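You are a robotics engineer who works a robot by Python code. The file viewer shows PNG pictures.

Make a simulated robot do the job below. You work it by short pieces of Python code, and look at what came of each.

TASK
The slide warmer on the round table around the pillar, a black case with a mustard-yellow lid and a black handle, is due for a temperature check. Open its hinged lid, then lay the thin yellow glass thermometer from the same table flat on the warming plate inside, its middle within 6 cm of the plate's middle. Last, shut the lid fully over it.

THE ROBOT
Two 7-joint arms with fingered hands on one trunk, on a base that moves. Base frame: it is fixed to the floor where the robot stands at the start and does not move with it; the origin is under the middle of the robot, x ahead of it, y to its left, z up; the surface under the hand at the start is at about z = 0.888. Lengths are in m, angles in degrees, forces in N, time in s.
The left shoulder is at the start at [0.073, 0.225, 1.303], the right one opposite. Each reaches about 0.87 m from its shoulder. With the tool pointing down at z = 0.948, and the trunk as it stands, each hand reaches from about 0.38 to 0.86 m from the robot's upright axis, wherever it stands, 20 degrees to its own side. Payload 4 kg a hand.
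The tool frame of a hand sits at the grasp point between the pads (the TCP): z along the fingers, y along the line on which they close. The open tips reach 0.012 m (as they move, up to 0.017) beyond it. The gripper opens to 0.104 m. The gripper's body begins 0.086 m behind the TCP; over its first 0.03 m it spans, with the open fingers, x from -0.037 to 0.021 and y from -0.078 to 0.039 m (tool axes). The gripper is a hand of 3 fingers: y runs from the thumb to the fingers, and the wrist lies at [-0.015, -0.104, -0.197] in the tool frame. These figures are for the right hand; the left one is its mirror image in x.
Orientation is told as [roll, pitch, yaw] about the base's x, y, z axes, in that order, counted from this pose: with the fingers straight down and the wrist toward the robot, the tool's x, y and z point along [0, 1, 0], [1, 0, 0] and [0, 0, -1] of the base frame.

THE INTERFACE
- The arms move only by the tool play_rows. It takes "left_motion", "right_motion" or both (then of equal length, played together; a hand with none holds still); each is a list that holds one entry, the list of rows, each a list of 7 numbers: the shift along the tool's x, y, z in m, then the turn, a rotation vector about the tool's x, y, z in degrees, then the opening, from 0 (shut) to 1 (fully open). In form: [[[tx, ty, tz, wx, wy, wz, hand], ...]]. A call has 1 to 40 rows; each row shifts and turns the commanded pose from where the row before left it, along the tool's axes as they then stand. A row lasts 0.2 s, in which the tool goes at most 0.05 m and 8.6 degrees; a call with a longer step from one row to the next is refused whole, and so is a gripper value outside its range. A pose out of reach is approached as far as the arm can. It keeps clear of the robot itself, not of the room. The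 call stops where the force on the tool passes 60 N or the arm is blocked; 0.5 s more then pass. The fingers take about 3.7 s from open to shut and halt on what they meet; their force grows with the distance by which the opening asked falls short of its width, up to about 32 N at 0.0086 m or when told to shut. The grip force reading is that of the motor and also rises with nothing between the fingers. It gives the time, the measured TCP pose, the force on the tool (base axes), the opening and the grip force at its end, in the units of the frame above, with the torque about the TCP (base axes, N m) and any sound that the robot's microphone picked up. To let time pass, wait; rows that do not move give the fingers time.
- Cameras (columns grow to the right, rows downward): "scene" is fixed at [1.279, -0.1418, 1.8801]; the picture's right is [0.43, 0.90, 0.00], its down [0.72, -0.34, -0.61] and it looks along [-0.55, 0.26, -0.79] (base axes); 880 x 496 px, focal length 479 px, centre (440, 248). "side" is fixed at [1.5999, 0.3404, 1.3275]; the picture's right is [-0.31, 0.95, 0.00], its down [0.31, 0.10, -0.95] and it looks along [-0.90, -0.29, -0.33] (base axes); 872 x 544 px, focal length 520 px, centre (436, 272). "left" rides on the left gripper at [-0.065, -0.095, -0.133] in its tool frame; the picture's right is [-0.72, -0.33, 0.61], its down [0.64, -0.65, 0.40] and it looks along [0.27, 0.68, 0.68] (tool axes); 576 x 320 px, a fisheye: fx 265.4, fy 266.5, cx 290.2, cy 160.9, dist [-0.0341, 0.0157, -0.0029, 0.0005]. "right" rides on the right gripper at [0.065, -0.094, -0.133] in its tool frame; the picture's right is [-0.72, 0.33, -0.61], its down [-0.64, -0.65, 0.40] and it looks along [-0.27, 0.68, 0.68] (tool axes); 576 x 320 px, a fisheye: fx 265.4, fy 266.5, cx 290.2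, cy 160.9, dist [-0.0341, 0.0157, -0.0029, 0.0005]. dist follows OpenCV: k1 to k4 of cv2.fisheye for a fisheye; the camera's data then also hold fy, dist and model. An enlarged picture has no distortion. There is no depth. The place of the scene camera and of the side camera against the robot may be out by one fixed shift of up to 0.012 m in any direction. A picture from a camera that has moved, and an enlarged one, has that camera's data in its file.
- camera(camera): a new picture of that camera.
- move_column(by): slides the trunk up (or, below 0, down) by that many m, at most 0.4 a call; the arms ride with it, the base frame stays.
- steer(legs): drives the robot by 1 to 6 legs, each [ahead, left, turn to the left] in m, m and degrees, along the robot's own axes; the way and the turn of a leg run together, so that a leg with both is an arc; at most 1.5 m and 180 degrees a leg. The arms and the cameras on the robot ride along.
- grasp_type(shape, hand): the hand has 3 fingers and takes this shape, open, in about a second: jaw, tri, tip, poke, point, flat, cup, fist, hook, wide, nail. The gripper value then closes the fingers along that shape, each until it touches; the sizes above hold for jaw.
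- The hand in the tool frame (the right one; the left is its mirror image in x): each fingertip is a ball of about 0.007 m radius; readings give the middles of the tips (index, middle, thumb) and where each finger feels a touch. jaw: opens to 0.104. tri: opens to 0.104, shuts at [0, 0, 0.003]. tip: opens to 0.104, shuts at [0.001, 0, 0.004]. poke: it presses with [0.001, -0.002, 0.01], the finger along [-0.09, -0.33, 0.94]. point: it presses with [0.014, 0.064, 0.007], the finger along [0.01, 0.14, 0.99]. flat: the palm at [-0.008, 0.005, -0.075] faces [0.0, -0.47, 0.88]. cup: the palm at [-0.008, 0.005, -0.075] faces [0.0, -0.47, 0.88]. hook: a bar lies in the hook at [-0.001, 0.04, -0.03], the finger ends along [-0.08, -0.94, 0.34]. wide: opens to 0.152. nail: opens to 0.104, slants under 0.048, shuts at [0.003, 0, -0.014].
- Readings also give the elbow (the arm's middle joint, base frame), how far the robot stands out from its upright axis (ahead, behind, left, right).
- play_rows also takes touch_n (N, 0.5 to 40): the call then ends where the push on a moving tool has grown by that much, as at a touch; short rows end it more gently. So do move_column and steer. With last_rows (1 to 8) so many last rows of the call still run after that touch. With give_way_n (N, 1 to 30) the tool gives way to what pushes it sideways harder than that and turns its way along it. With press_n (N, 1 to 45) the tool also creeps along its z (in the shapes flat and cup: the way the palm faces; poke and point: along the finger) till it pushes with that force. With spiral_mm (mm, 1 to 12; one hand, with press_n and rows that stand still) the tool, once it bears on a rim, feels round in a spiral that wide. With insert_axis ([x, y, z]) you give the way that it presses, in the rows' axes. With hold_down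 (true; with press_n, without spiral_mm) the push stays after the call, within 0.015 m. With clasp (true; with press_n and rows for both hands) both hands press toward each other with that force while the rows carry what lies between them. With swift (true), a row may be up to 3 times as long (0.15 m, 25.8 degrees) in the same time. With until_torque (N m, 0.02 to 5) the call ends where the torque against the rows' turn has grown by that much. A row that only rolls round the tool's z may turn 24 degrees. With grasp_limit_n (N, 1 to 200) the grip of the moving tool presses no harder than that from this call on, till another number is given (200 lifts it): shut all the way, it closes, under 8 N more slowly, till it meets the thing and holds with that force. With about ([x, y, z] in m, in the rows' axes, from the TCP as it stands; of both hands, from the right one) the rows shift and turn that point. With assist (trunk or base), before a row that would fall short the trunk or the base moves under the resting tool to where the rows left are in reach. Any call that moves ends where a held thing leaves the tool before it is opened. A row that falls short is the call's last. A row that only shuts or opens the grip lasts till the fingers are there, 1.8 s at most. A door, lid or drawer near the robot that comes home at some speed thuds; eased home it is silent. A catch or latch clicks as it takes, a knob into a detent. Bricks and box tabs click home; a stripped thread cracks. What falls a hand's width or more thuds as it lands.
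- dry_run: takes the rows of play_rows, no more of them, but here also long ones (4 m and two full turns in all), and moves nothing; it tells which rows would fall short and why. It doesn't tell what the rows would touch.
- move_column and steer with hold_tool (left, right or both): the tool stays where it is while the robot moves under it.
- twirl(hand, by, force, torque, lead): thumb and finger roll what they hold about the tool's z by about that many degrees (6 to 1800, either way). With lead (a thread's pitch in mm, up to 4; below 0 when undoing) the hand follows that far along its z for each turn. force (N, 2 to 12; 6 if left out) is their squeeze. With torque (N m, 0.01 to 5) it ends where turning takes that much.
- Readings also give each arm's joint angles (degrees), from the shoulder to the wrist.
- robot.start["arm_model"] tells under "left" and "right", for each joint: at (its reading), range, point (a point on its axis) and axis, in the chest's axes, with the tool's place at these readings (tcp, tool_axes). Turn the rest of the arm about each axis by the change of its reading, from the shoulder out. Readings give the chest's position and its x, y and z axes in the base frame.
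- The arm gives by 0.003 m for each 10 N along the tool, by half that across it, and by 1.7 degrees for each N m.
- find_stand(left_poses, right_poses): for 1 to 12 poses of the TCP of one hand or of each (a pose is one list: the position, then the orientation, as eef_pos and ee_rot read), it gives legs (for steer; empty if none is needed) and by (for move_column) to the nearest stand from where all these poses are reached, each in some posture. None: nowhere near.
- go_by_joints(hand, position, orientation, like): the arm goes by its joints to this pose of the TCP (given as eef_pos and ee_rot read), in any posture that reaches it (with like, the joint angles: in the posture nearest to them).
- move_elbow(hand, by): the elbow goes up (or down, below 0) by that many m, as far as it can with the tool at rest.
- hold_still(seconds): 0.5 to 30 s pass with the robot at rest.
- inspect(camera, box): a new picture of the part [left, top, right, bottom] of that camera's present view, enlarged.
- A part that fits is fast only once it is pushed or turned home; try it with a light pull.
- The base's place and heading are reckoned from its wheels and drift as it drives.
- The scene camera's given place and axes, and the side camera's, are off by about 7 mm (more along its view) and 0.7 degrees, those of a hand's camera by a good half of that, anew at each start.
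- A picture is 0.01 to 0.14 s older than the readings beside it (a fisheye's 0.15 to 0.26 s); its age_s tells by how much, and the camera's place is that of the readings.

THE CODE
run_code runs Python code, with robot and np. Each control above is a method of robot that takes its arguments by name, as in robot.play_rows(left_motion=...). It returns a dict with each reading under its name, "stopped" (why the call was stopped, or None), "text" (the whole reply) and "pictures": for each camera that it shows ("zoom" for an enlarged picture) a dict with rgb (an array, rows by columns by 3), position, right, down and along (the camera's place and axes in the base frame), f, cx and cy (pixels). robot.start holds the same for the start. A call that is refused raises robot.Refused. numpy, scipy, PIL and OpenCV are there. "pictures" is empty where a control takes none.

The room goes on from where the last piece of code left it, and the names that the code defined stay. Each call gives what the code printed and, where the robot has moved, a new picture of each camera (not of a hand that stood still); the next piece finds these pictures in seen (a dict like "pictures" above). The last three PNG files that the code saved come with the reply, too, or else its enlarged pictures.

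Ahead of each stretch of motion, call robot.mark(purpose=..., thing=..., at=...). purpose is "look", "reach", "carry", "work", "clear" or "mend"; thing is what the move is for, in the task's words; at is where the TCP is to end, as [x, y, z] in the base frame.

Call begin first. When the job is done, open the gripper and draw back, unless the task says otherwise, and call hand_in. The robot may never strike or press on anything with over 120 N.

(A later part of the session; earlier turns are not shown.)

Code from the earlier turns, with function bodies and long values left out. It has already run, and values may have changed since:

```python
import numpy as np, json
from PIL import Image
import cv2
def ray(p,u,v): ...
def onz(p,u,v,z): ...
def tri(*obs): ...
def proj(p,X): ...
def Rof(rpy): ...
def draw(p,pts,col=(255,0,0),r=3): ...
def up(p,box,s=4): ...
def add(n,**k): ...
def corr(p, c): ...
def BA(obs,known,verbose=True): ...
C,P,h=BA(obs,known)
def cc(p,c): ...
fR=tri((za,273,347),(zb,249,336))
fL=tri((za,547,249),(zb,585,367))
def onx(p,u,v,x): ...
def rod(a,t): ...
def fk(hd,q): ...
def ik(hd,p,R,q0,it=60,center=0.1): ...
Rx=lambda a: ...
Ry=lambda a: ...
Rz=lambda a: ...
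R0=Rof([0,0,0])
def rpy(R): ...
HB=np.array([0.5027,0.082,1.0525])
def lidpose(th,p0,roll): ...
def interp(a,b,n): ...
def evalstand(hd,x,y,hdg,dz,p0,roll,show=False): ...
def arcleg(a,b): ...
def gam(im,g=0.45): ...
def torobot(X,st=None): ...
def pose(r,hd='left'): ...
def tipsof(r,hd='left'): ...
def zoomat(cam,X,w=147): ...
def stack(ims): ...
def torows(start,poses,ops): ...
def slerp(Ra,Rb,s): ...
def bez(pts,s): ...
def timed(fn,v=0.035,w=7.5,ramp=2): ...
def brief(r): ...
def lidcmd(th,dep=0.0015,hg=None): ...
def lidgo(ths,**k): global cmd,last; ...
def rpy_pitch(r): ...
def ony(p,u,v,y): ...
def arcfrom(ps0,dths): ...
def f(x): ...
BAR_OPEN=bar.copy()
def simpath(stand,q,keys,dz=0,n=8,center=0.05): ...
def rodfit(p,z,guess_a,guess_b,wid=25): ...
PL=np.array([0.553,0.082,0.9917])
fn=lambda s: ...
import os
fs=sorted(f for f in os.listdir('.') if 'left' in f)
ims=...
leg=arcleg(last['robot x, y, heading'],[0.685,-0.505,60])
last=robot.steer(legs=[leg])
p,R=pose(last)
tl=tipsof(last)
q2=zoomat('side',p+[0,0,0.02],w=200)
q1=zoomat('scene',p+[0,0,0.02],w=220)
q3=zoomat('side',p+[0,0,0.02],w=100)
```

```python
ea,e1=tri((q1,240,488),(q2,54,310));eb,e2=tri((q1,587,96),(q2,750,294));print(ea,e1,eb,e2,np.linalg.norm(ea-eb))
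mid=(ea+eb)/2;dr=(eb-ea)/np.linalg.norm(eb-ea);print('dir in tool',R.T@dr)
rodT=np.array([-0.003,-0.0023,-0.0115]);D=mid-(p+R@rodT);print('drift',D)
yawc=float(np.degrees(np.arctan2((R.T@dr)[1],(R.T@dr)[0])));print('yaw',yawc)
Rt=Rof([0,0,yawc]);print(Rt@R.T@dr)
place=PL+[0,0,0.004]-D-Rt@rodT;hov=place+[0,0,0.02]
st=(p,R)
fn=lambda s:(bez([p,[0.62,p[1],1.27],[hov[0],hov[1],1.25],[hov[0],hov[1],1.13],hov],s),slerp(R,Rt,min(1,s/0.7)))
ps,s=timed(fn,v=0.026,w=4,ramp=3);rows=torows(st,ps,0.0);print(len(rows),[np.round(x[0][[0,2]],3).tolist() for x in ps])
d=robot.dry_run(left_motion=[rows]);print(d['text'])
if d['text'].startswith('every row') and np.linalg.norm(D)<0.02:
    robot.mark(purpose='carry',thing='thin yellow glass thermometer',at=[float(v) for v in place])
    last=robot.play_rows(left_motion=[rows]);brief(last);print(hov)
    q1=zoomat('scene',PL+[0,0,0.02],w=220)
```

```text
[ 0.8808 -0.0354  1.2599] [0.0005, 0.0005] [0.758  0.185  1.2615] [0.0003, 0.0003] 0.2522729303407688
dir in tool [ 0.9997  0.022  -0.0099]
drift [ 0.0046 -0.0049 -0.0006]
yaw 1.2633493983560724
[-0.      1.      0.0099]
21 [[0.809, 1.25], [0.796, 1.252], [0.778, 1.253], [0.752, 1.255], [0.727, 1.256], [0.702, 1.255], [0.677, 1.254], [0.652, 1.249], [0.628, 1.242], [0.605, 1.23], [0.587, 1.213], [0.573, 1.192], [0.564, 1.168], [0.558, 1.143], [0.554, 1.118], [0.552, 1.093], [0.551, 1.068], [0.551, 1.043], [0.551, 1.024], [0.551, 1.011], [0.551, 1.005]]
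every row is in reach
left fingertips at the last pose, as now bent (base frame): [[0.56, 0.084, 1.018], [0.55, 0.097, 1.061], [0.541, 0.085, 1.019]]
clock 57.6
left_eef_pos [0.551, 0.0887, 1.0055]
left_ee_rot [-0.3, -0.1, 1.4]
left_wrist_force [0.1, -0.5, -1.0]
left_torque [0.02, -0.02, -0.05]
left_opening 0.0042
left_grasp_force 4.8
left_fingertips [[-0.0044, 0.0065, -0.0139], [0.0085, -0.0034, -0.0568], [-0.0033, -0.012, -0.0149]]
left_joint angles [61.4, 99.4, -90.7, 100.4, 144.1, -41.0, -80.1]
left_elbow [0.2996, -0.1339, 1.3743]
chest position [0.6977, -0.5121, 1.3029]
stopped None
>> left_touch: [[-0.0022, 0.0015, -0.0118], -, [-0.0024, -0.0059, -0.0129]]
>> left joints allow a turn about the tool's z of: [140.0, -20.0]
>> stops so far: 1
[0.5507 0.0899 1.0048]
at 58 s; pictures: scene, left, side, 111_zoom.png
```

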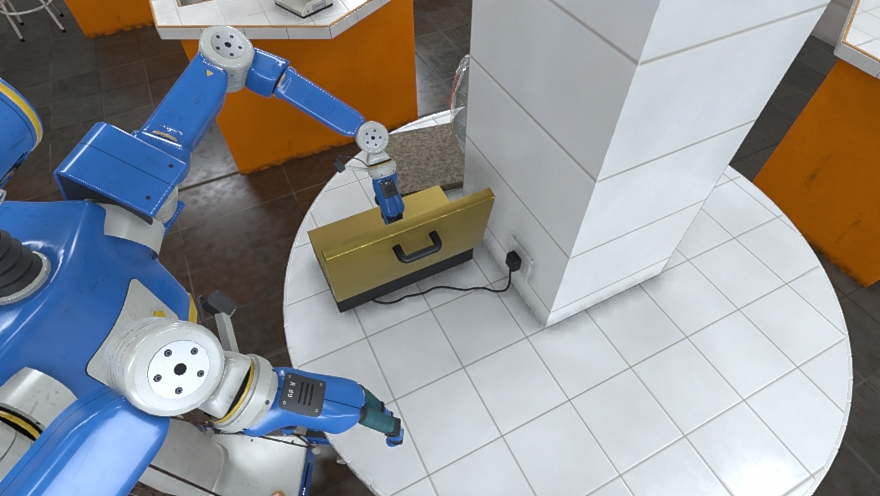

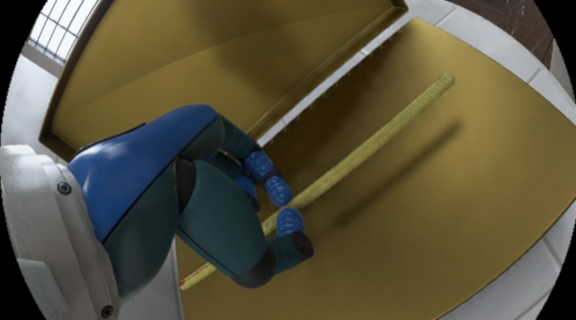

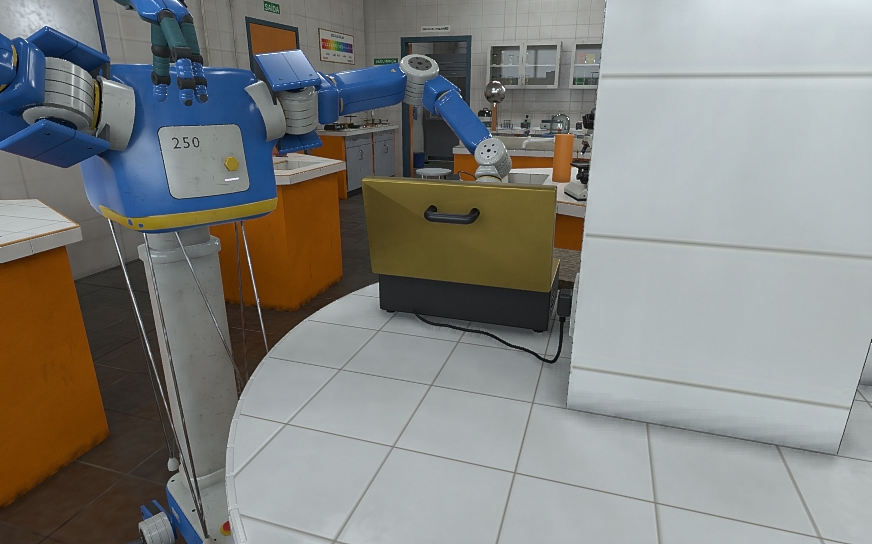

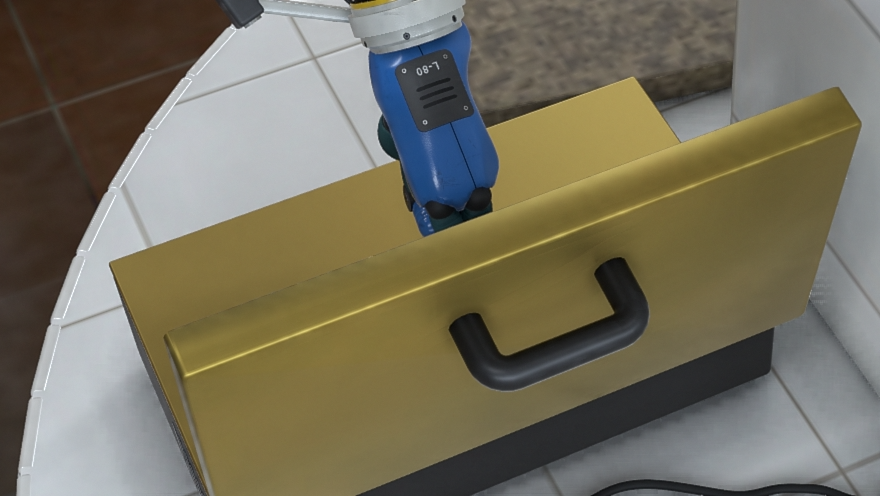

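```python
last=robot.play_rows(left_motion=[[[0,0,z,0,0,0,0.0] for z in [0.004,0.005,0.004,0.003,0.002]+[0.001]*9]],touch_n=2.0);brief(last)
```

```text
clock 60.4
left_eef_pos [0.553, 0.0882, 0.9824]
left_ee_rot [-0.4, -0.2, 1.5]
left_wrist_force [-0.5, 0.5, 1.1]
left_torque [0.01, 0.0, -0.03]
left_opening 0.0042
left_grasp_force 5.1
left_fingertips [[-0.0044, 0.0065, -0.0139], [0.0085, -0.0034, -0.0568], [-0.0033, -0.012, -0.0149]]
left_joint angles [58.7, 96.9, -90.6, 98.9, 145.0, -38.8, -82.3]
left_elbow [0.3035, -0.124, 1.363]
chest position [0.6977, -0.5121, 1.3029]
stopped stopped in row 11 (left hand): the force on the tool changed by as much as was asked; the commanded pose now lies on the row's line, as far along as the tool got
>> left_touch: [[-0.0027, 0.0026, -0.0119], -, [-0.0022, -0.0064, -0.0147]]
>> left joints allow a turn about the tool's z of: [140.0, -20.0]
>> stops so far: 1
>> stopped in row 11 (left hand): the force on the tool changed by as much as was asked; the commanded pose now lies on the row's line, as far along as the tool got
at 60 s; pictures: scene, left, side
```

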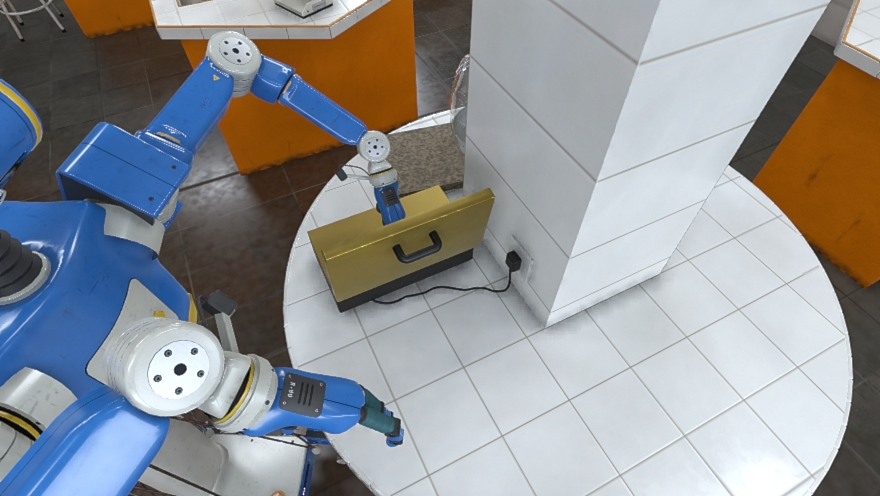

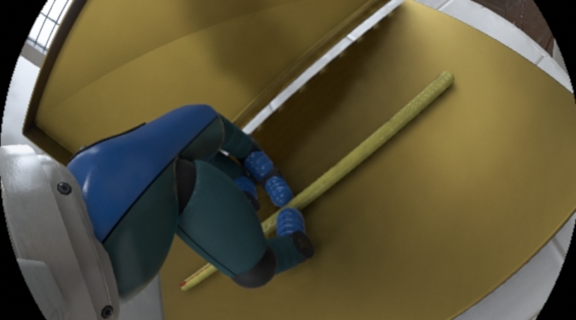

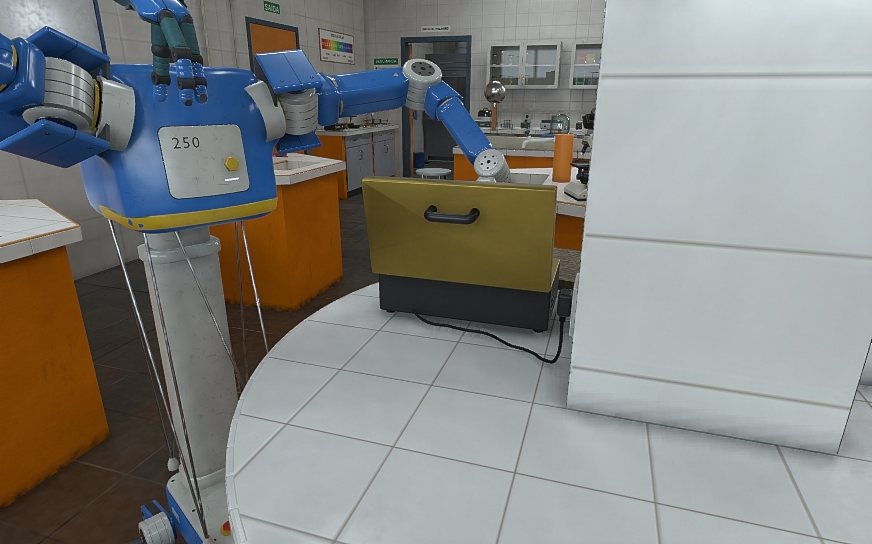

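```python
p,R=pose(last);rod_placed=p+R@rodT
robot.mark(purpose='clear',thing='thin yellow glass thermometer',at=[float(p[0]),float(p[1]),float(p[2]+0.08)])
rows=[[0,0,0,0,0,0,0.08],[0,0,0,0,0,0,0.13],[0,0,0,0,0,0,0.19],[0,0,-0.003,0,0,0,0.19],[0,0,-0.008,0,0,0,0.19],[0,0,-0.016,0,0,0,0.22],[0,0,-0.022,0,0,0,0.27],[0,0,-0.02,0,0,0,0.32],[0,0,-0.011,0,0,0,0.37]]
last=robot.play_rows(left_motion=[rows]);brief(last)
pl5=cc(robot.camera(camera='left')['pictures']['left'],'left');u=up(pl5,[150,0,576,320],3)
Image.fromarray(draw(u,[rod_placed+[0,k,0] for k in(-0.13,-0.065,0,0.065,0.13)]+[np.r_[P[n][:2],0.9905]-D for n in('FR','FL','BR','BL')])).save('a.png')
```

```text
clock 63.3
left_eef_pos [0.5506, 0.0889, 1.0627]
left_ee_rot [-0.3, 0.0, 1.3]
left_wrist_force [-0.2, 0.4, 0.0]
left_torque [0.0, -0.01, -0.01]
left_opening 0.0398
left_grasp_force 0.1
left_fingertips [[-0.0006, 0.0262, -0.0143], [0.0082, -0.0041, -0.0466], [-0.0012, -0.0271, -0.0151]]
left_joint angles [64.0, 104.0, -85.8, 102.7, 141.4, -47.2, -73.7]
left_elbow [0.2935, -0.1504, 1.3881]
chest position [0.6977, -0.5124, 1.3029]
stopped None
>> left joints allow a turn about the tool's z of: [140.0, -30.0]
>> stops so far: 1
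at 63 s; pictures: scene, left, side, a.png
```

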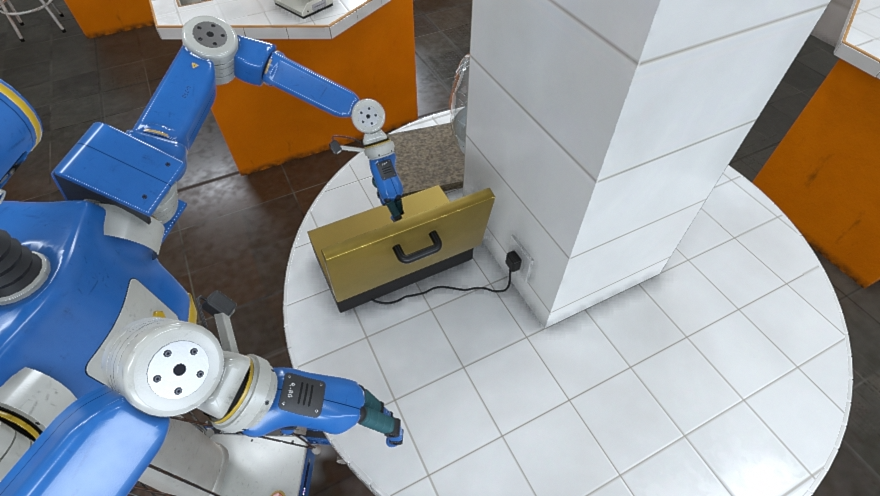

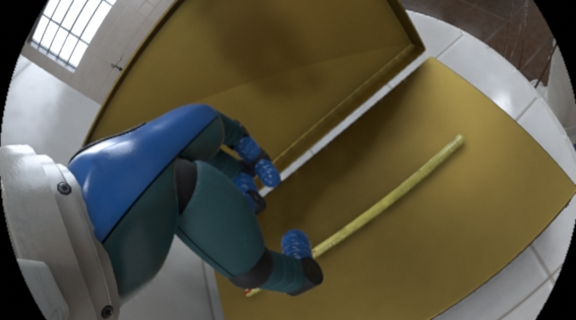

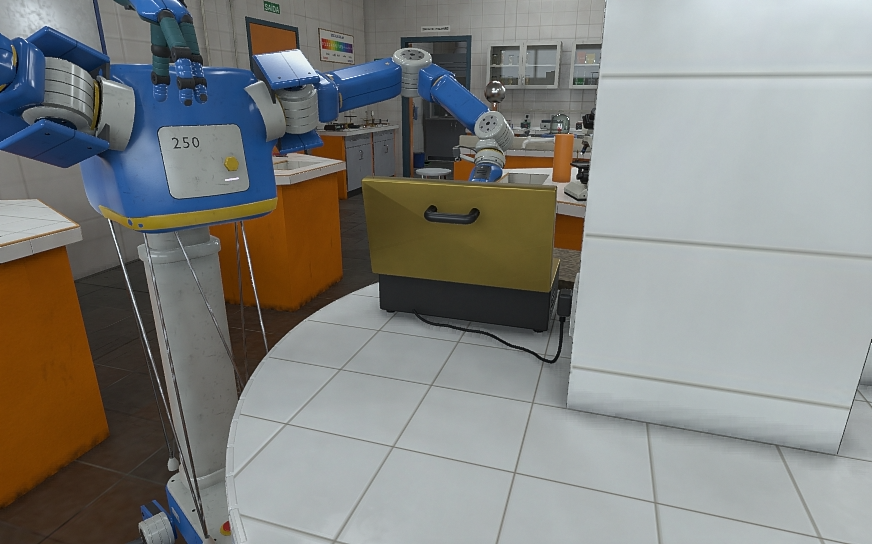

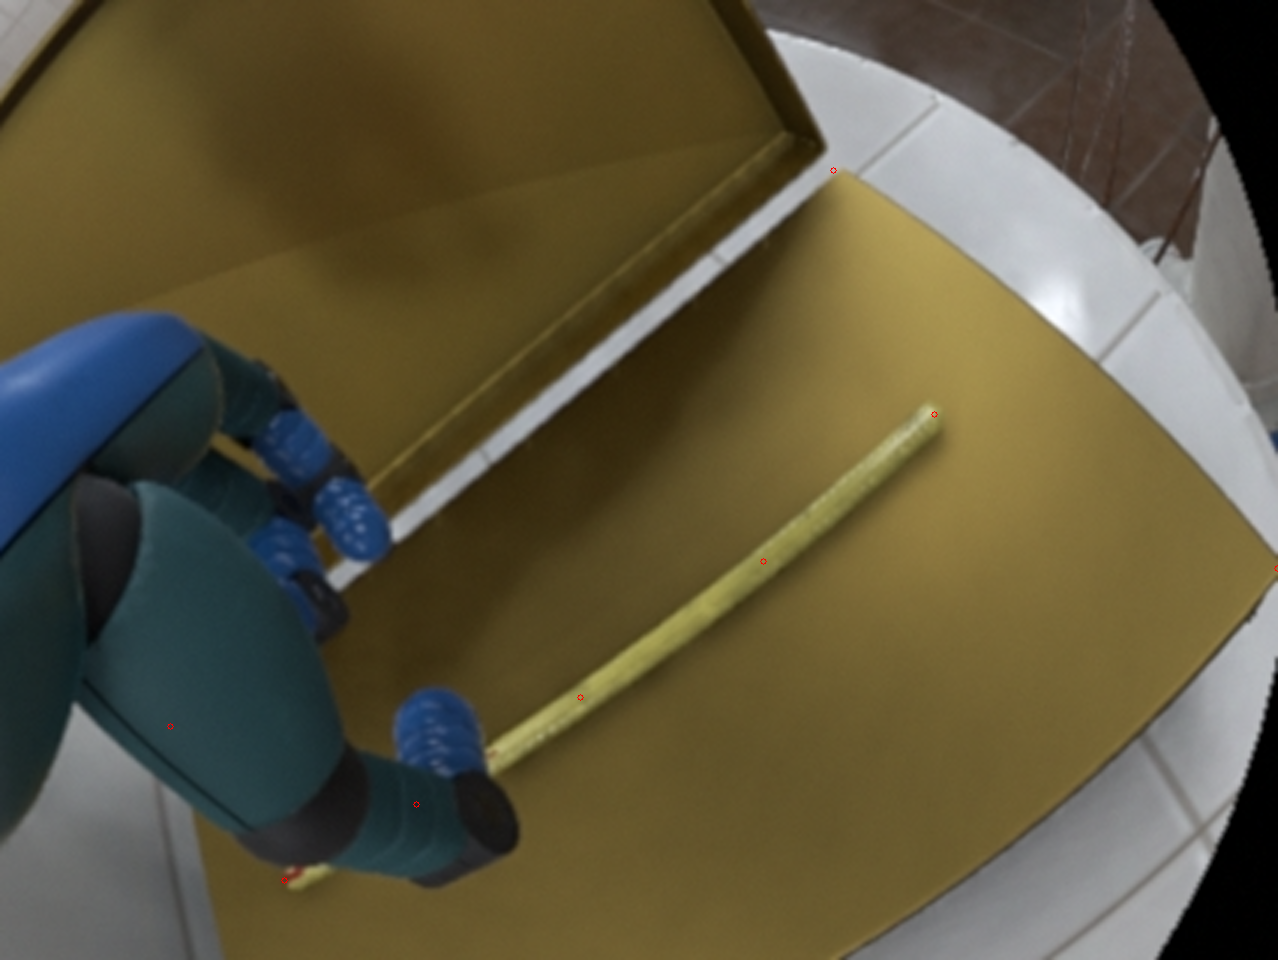

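```python
# refine hinge with the handle's feet seen in the open pose
hs=zoomat('scene',BAR_OPEN,w=100);hd=zoomat('side',BAR_OPEN,w=110)
HGf=np.array([0.6552,0.082,0.992])
def lidpt(X,th): return HGf+Ry(th)@(np.array(X)-HGf)
pp=[lidpt(X,100) for X in[fR[0],fL[0]]+[HB+[0,k,0] for k in(-0.025,0,0.025)]]
Image.fromarray(stack([draw(hs,pp),draw(hd,pp)])).save('a.png')
def lidc(th,dep=0.0015):
    R=Ry(th-35)@Rx(15)@R0;return lidpt(HB,th)-D+dep*R[:,2],R
def lidclear(p,R,op,th=100):
    w=op*0.052+0.007
    sp=[([0,w,0.003],.009),([0,w+.01,-.03],.012),([0,-w,0.003],.009),([0,-w-.008,-.02],.011),([0,-.052,-.05],.014),([0,-.055,-.09],.022),([0,0.025,-.08],.02),([-.065,-.095,-.133],.025)]
    m=9
    for c,r in sp:
        X=lidpt(p+D+R@np.array(c),-th)
        d1=np.linalg.norm(np.maximum(0,np.maximum([0.454,-0.096,0.992]-X,X-[0.652,0.261,1.0165])))
        d2=np.hypot(X[0]-HB[0],X[2]-np.clip(X[2],1.0165,HB[2]))-0.009
        m=min(m,min(d1,d2)-r)
    return m
st=pose(last);g=lidc(100);pre=g[0]-0.036*g[1][:,2]
def sm(x): x=np.clip(x,0,1);return x*x*(3-2*x)
fnH=lambda s:(bez([st[0],[st[0][0],0.085,1.28],[0.72,0.07,1.33],pre-0.085*g[1][:,2]+[0,0,0.03],pre],s),slerp(st[1],g[1],sm((s-0.05)/0.85)))
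ps,s=timed(fnH,v=0.032,w=6.5);n=len(ps);ops=np.interp(np.arange(1,n+1),[0,12],[1,0.40])
print(n,[(np.round(x[0][[0,2]],3).tolist(),round(lidclear(*x,o),3)) for x,o in zip(ps,ops)])
print(robot.dry_run(left_motion=[torows(st,ps+[lidc(t) for t in range(100,-1,-10)],0.4)])['text'])
```

```text
18 [([0.551, 1.073], np.float64(0.04)), ([0.552, 1.094], np.float64(0.045)), ([0.557, 1.126], np.float64(0.048)), ([0.565, 1.156], np.float64(0.047)), ([0.578, 1.185], np.float64(0.042)), ([0.595, 1.211], np.float64(0.04)), ([0.617, 1.233], np.float64(0.033)), ([0.642, 1.249], np.float64(0.034)), ([0.665, 1.257], np.float64(0.04)), ([0.688, 1.26], np.float64(0.044)), ([0.71, 1.259], np.float64(0.047)), ([0.731, 1.253], np.float64(0.051)), ([0.751, 1.244], np.float64(0.057)), ([0.77, 1.228], np.float64(0.066)), ([0.785, 1.202], np.float64(0.055)), ([0.785, 1.171], np.float64(0.04)), ([0.774, 1.154], np.float64(0.029)), ([0.767, 1.146], np.float64(0.023))]
left hand would fall short: row 28, 29 (row 28: joint 3, 5 at its end (1 is at the shoulder); short by 0.017 m and 6.0 degrees; another posture of the arm reaches the last pose; with assist the robot looks for a place from which the rows are in reach)
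left fingertips at the last pose, as now bent (base frame): [[0.516, 0.081, 1.078], [0.471, 0.082, 1.088], [0.471, 0.081, 1.047]]
at 63 s; pictures: scene, side, a.png
```

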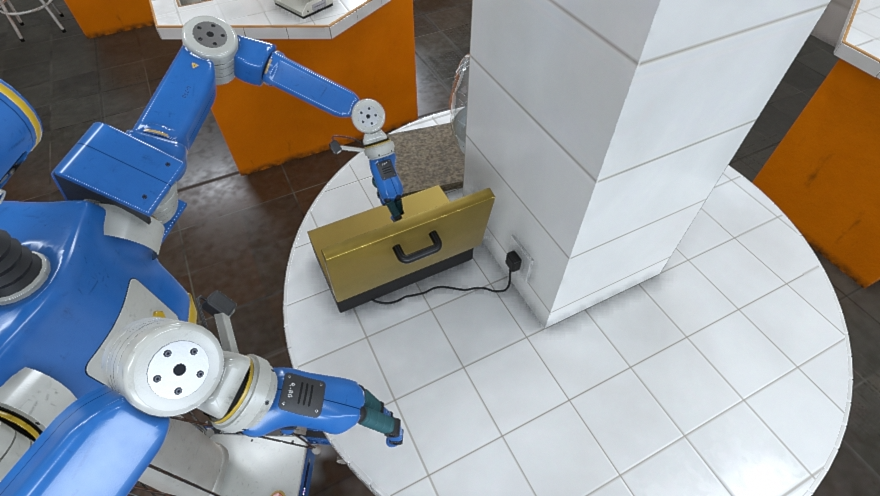

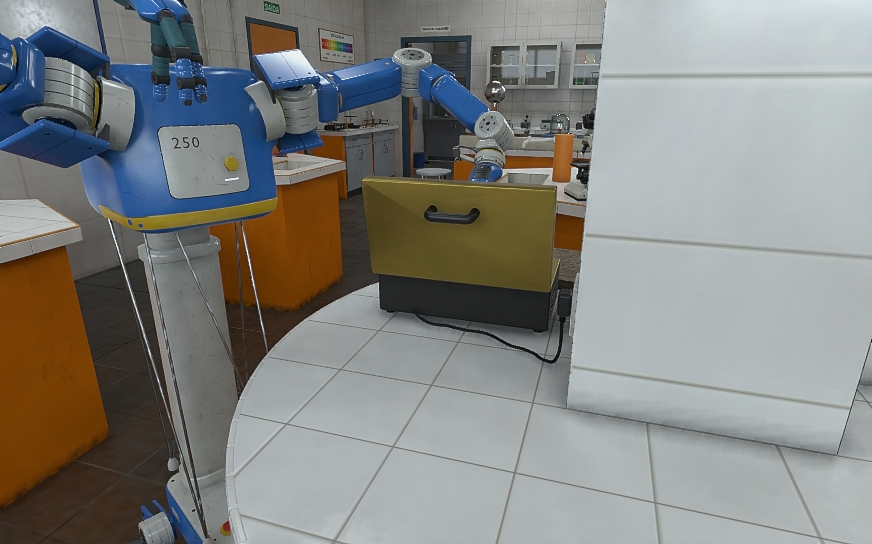

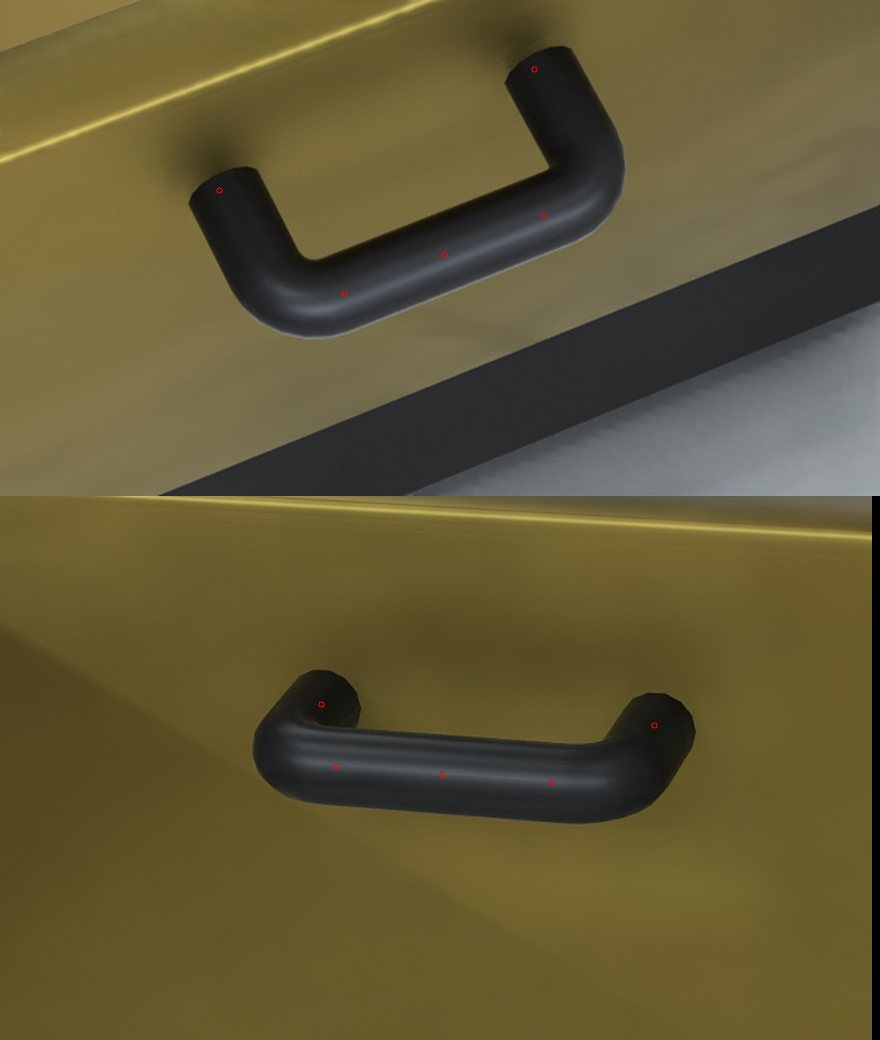

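```python
def lidc(th,dep=0.0015,p0=-35,roll=15):
    R=Ry(th+p0)@Rx(roll)@R0;return lidpt(HB,th)-D+dep*R[:,2],R
def toHandle(st,p0,roll):
    g=lidc(100,p0=p0,roll=roll);pre=g[0]-0.036*g[1][:,2]
    fnH=lambda s:(bez([st[0],[st[0][0],0.085,1.28],[0.72,0.07,1.33],pre-0.085*g[1][:,2]+[0,0,0.03],pre],s),slerp(st[1],g[1],sm((s-0.05)/0.85)))
    return timed(fnH,v=0.032,w=6.5)[0]
for p0 in(-35,-28,-20):
    for roll in(0,8,15,25):
        ps=toHandle(st,p0,roll)
        arc=[lidc(t,p0=p0,roll=roll) for t in np.linspace(100,-2,18)]
        arc.append((arc[-1][0]-0.05*arc[-1][1][:,2],arc[-1][1]))
        print(p0,roll,len(ps),robot.dry_run(left_motion=[torows(st,ps+arc,0.4)])['text'].split('\n')[0][:170])
```

```text
-35 0 18 left hand would fall short: row 33, 34, 35, 36 (row 33: joint 5 at its end (1 is at the shoulder); short by 0.017 m and 6.0 degrees; another posture of the arm reaches th
-35 8 18 left hand would fall short: row 33, 34, 35, 36 (row 33: joint 5 at its end (1 is at the shoulder); short by 0.015 m and 5.0 degrees; another posture of the arm reaches th
-35 15 18 left hand would fall short: row 34, 35, 36 (row 34: joint 3, 5 at its end (1 is at the shoulder); short by 0.017 m and 6.0 degrees; another posture of the arm reaches the
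-35 25 19 left hand would fall short: row 35, 36, 37 (row 35: joint 3, 5 at its end (1 is at the shoulder); short by 0.013 m and 5.0 degrees; another posture of the arm reaches the
-28 0 19 left hand would fall short: row 35, 36, 37 (row 35: joint 5 at its end (1 is at the shoulder); short by 0.016 m and 6.0 degrees; another posture of the arm reaches the la
-28 8 19 left hand would fall short: row 35, 36, 37 (row 35: joint 5 at its end (1 is at the shoulder); short by 0.013 m and 5.0 degrees; another posture of the arm reaches the la
-28 15 19 left hand would fall short: row 35, 36, 37 (row 35: joint 3, 5 at its end (1 is at the shoulder); short by 0.004 m and 1.0 degrees; another posture of the arm reaches the
-28 25 19 left hand would fall short: row 36, 37 (row 36: joint 3, 5 at its end (1 is at the shoulder); short by 0.017 m and 6.0 degrees; another posture of the arm reaches the las
-20 0 20 left hand would fall short: row 37 (row 37: joint 5 at its end (1 is at the shoulder); short by 0.015 m and 5.0 degrees; another posture of the arm reaches the last pose;
-20 8 20 left hand would fall short: row 37, 38 (row 37: joint 3, 5 at its end (1 is at the shoulder); short by 0.009 m and 3.0 degrees; another posture of the arm reaches the las
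-20 15 20 left hand would fall short: row 37, 38 (row 37: joint 3, 5 at its end (1 is at the shoulder); short by 0.005 m and 2.0 degrees; another posture of the arm reaches the las
-20 25 20 left hand would fall short: row 38 (row 38: joint 3, 5 at its end (1 is at the shoulder); short by 0.017 m and 6.0 degrees; another posture of the arm reaches the last po
at 63 s; pictures: scene, side
```

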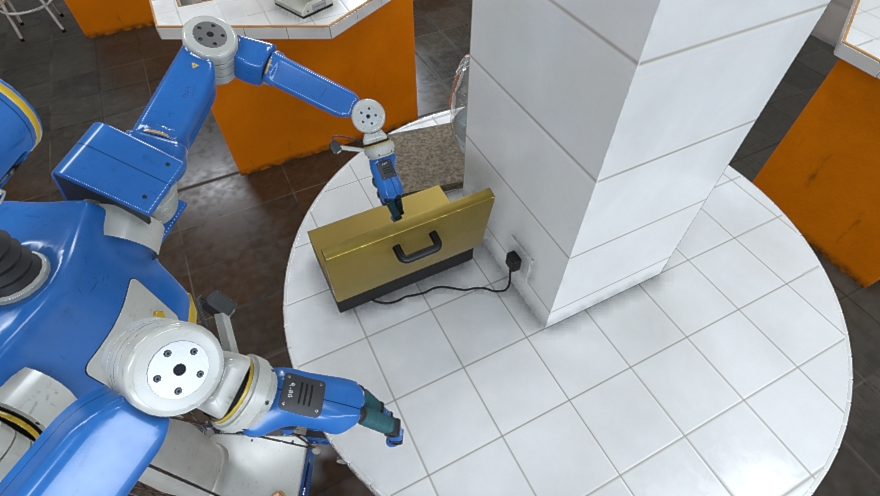

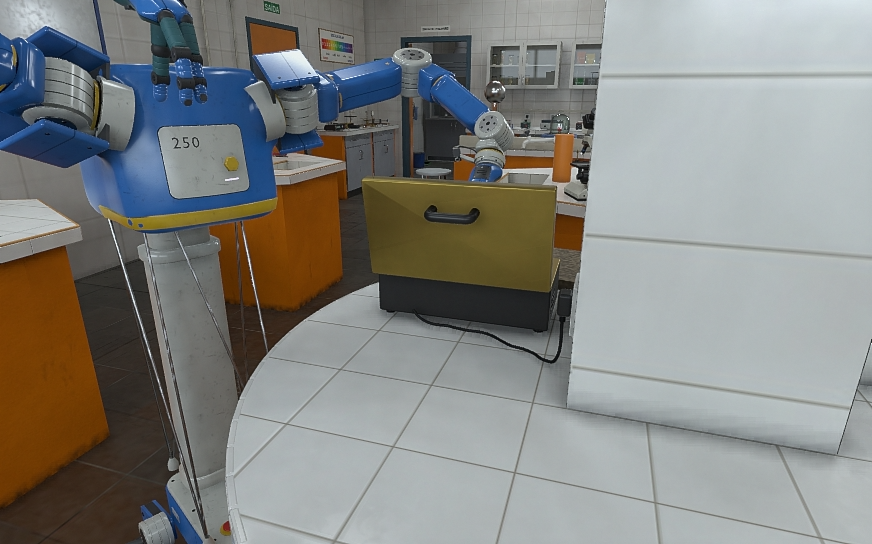

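```python
robot.mark(purpose='reach',thing='handle of the slide warmer lid',at=[float(v) for v in lidc(100)[0]])
last=robot.grasp_type(shape='jaw',hand='left')
pl6=cc(robot.camera(camera='left')['pictures']['left'],'left');u=up(pl6,[150,0,576,320],2)
Image.fromarray(draw(u,[rod_placed+[0,k,0] for k in(-0.13,-0.065,0,0.065,0.13)])).save('a.png')
st=pose(last);ps=toHandle(st,-35,15);n=len(ps);ops=np.interp(np.arange(1,n+1),[0,12],[1,0.40])
rows=torows(st,ps,ops);d=robot.dry_run(left_motion=[rows]);print(d['text'])
if d['text'].startswith('every row'):
    last=robot.play_rows(left_motion=[rows]);cmd=ps[-1];brief(last);print(cmd[0],rpy(cmd[1]))
    u=up(cc(robot.camera(camera='left')['pictures']['left'],'left'),[220,120,440,310],5)
    Image.fromarray(draw(u,[x-D for x in pp]+tipsof(last))).save('b.png')
    q2=zoomat('side',BAR_OPEN);Image.fromarray(draw(q2,[t+D for t in tipsof(last)])).save('c.png')
```

```text
every row is in reach
left fingertips at the last pose, as now bent (base frame): [[0.79, 0.071, 1.092], [0.793, 0.088, 1.093], [0.743, 0.076, 1.2]]
clock 69.1
left_eef_pos [0.7703, 0.0756, 1.1479]
left_ee_rot [15.5, 65.1, 0.0]
left_wrist_force [-0.3, -0.4, 1.1]
left_torque [-0.01, -0.02, 0.0]
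left_opening 0.042
left_grasp_force 0.0
left_fingertips [[-0.006, 0.0267, 0.004], [0.011, 0.0279, 0.0036], [-0.0002, -0.0292, 0.0028]]
left_joint angles [98.7, 44.5, -95.5, 85.7, 92.1, -100.1, -17.1]
left_elbow [0.5958, -0.0231, 1.4006]
chest position [0.6988, -0.5137, 1.3034]
stopped None
>> left joints allow a turn about the tool's z of: [60.0, -140.0]
>> stops so far: 1
[0.7669 0.0779 1.1464] [15. 65.  0.]
at 69 s; pictures: scene, left, side, a.png, b.png, c.png
```

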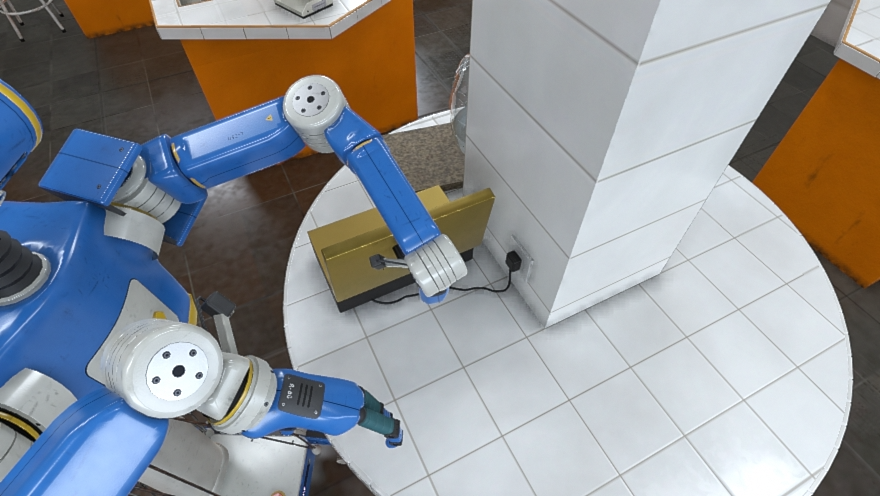

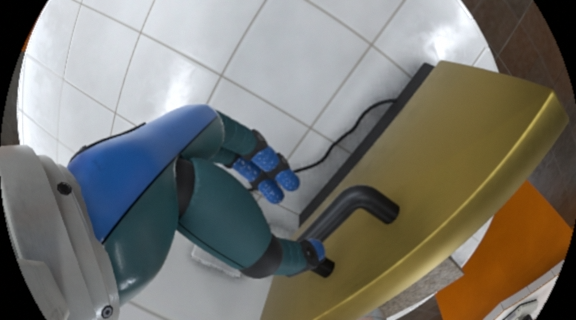

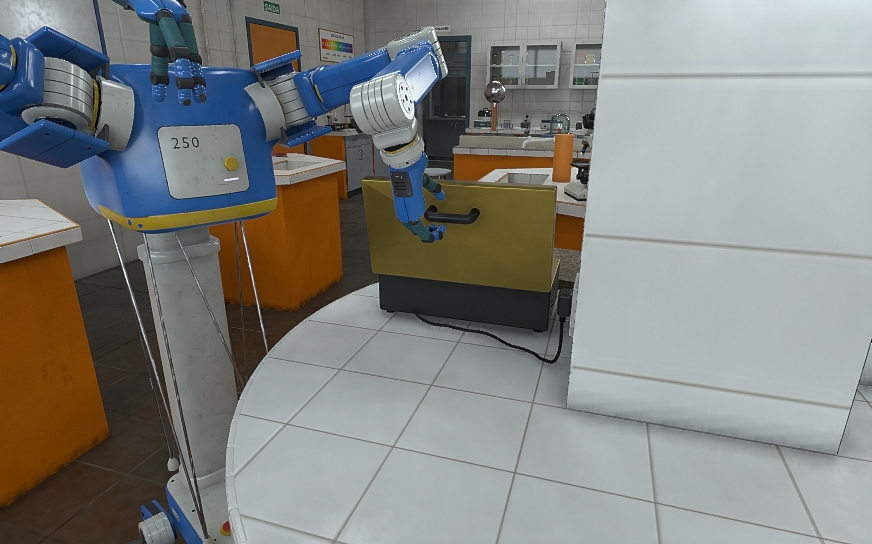

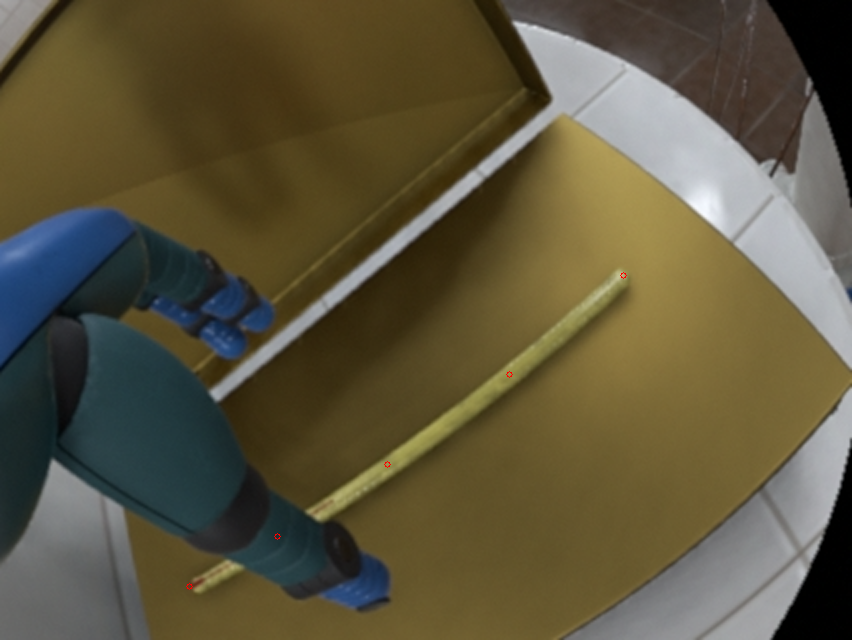

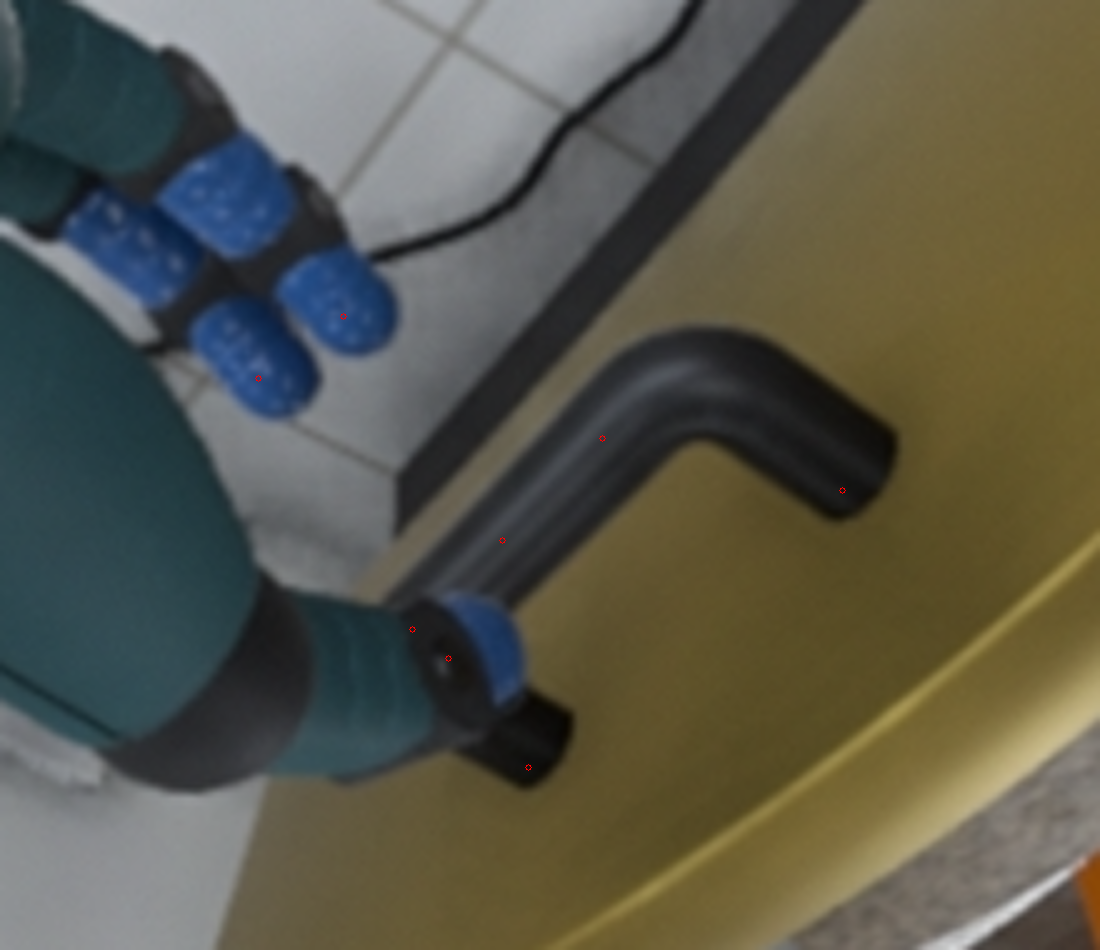

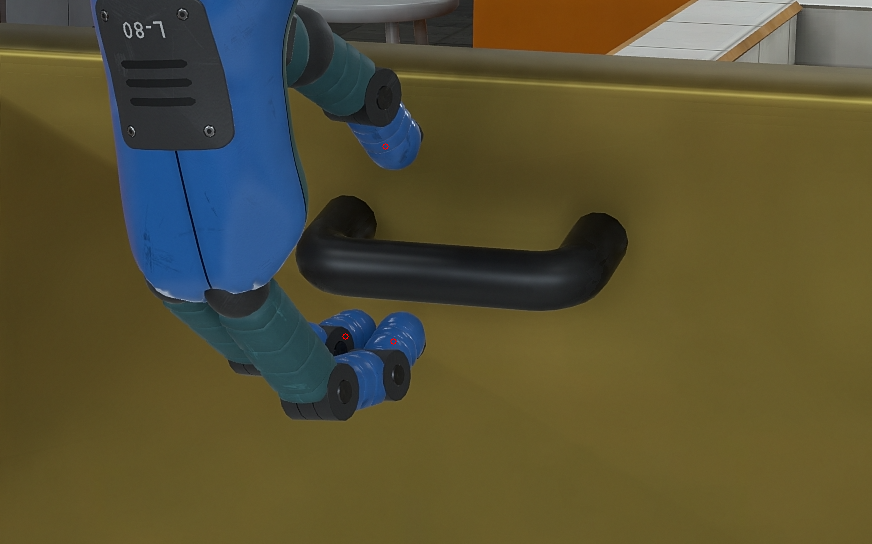

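```python
st=pose(last);g=lidc(100,0.001)
ps=[(st[0]+(g[0]-st[0])*s,slerp(st[1],g[1],s)) for s in(0.3,0.65,0.9,1,1,1)]
rows=torows(st,ps,[0.38,0.35,0.32,0.30,0.0,0.0])
last=robot.play_rows(left_motion=[rows],grasp_limit_n=20);cmd=ps[-1];brief(last);print(cmd[0])
print(robot.dry_run(left_motion=[torows(cmd,[lidc(t,0.001) for t in np.linspace(95,0,20)],0.0)])['text'])
q2=zoomat('side',BAR_OPEN)
```

```text
clock 71.8
left_eef_pos [0.7329, 0.0878, 1.13]
left_ee_rot [15.3, 65.1, 0.3]
left_wrist_force [-3.0, 0.8, -0.3]
left_torque [0.01, 0.04, 0.0]
left_opening 0.0123
left_grasp_force 20.2
left_fingertips [[-0.0076, 0.01, 0.0028], [0.0115, 0.0143, 0.0044], [-0.0012, -0.0111, 0.0024]]
left_joint angles [96.4, 49.8, -96.4, 89.7, 89.7, -98.1, -17.8]
left_elbow [0.5595, -0.0216, 1.3957]
chest position [0.6989, -0.5114, 1.3029]
stopped None
>> left_mean force: [-1.84, 0.22, 0.03]
>> left_touch: [[-0.0067, 0.0086, -0.0005], [0.0115, 0.01, 0.0023], [-0.0006, -0.0074, 0.0008]]
>> right_mean force: [0.26, 0.69, -0.12]
>> left joints allow a turn about the tool's z of: [70.0, -140.0]
>> stops so far: 1
[0.7358 0.0871 1.1319]
left hand would fall short: row 18, 19, 20 (row 18: joint 3, 5 at its end (1 is at the shoulder); short by 0.016 m and 5.0 degrees; another posture of the arm reaches the last pose; with assist the robot looks for a place from which the rows are in reach)
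left fingertips at the last pose, as now bent (base frame): [[0.509, 0.079, 1.051], [0.51, 0.097, 1.057], [0.49, 0.085, 1.042]]
at 72 s; pictures: scene, left, side, 144_zoom.png
```

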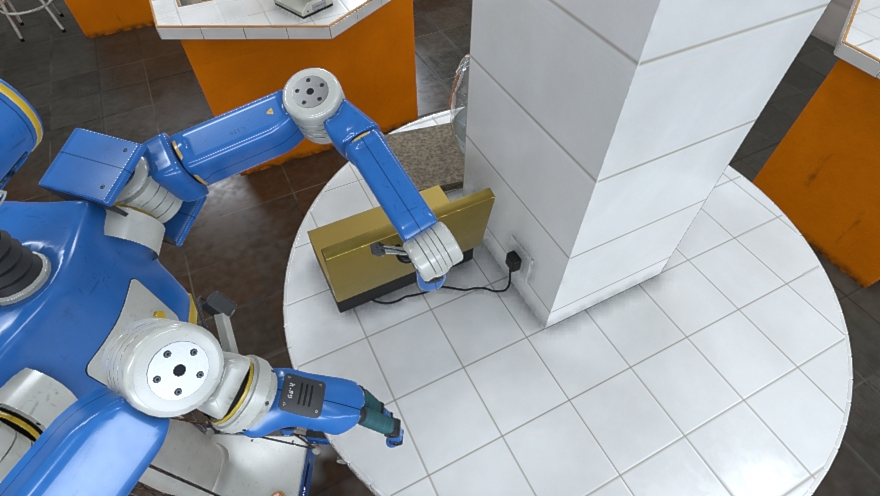

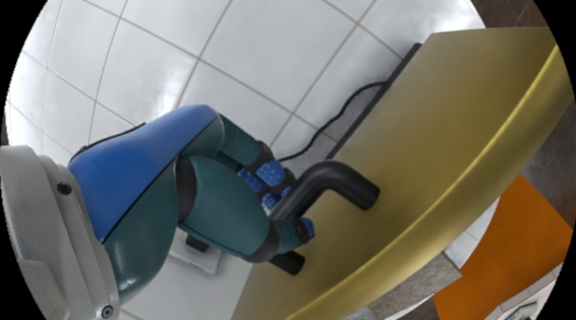

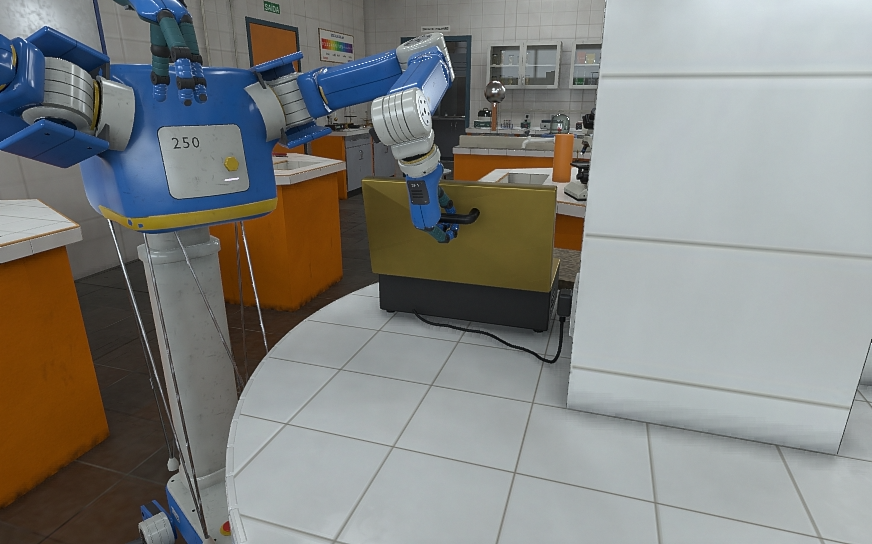

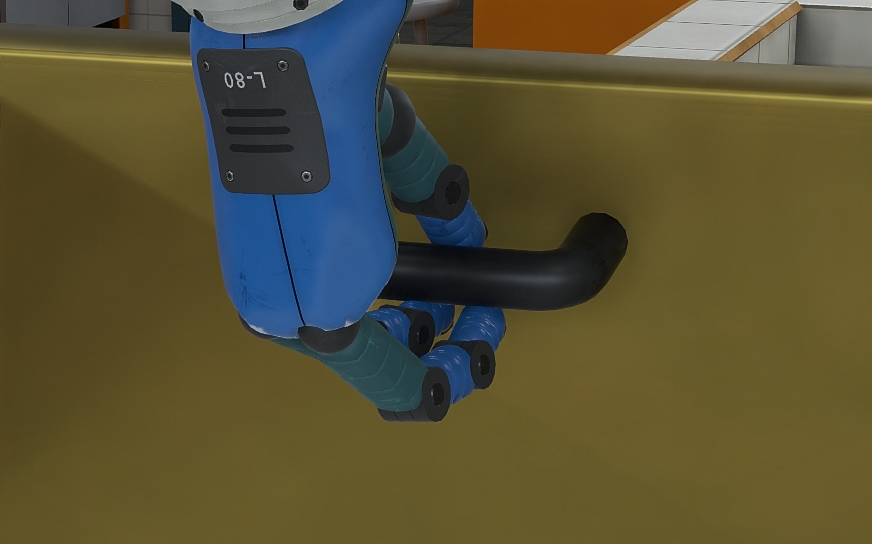

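```python
p,R=pose(last);G=(0.7*p+0.3*cmd[0],cmd[1])
def lidg(th): return HGf-D+Ry(th-100)@(G[0]-(HGf-D)),Ry(th-100)@G[1]
def close(th0,ths,**k):
    global last
    rows=torows(lidg(th0),[lidg(t) for t in ths],0.0)
    last=robot.play_rows(left_motion=[rows],**k);brief(last);state()
def state():
    p,R=pose(last);v=p+D-HGf;v0=G[0]+D-HGf
    th=100+np.degrees(np.arctan2(v[0],v[2])-np.arctan2(v0[0],v0[2]))
    rad=Ry(th)@(HB-HGf);rad/=np.linalg.norm(rad);tan=np.cross([0,1,0],rad);F=np.array(last['left_wrist_force'])
    print('angle by pos',th,'by pitch',rpy_pitch(last)+35,'dr',np.hypot(v[0],v[2])-np.hypot(v0[0],v0[2]),'F radial',F@rad,'F tang',F@tan)
robot.mark(purpose='work',thing='hinged lid of the slide warmer',at=[float(v) for v in lidg(0)[0]])
close(100,[98.5,95.5,91,86,80.5,75,69.5,64,58.5,53,48,44,41.5,40])
print(robot.dry_run(left_motion=[torows(lidg(40),[lidg(t) for t in np.linspace(36,-2,15)],0.0)])['text'])
```

```text
clock 75.0
left_eef_pos [0.5777, 0.0882, 1.135]
left_ee_rot [15.0, 5.0, 0.4]
left_wrist_force [6.8, -0.2, -13.0]
left_torque [-0.02, 0.17, 0.06]
left_opening 0.0096
left_grasp_force 19.7
left_fingertips [[-0.0076, 0.01, 0.0028], [0.0101, 0.0132, 0.0038], [-0.0008, -0.0029, -0.0009]]
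left_joint angles [79.2, 111.6, -88.1, 117.6, 119.8, -43.2, -56.5]
left_elbow [0.2754, -0.1864, 1.4142]
chest position [0.6999, -0.51, 1.3031]
stopped None
>> left_touch: [[-0.0084, 0.0126, -0.0076], [0.0106, 0.0114, -0.0003], [-0.0015, -0.0015, -0.0064]]
>> left joints allow a turn about the tool's z of: [160.0, -30.0]
>> stops so far: 1
angle by pos 41.79542503107002 by pitch 40.000121231737126 dr -0.001109325181704257 F radial -14.668607061621382 F tang 0.2682664193508424
left hand would fall short: row 9, 10, 11, 12, 13, 14, 15 (row 9: joint 3, 5 at its end (1 is at the shoulder); short by 0.006 m and 2.0 degrees; another posture of the arm reaches the last pose; with assist the robot looks for a place from which the rows are in reach)
left fingertips at the last pose, as now bent (base frame): [[0.511, 0.08, 1.046], [0.511, 0.098, 1.051], [0.498, 0.086, 1.042]]
at 75 s; pictures: scene, left, side
```

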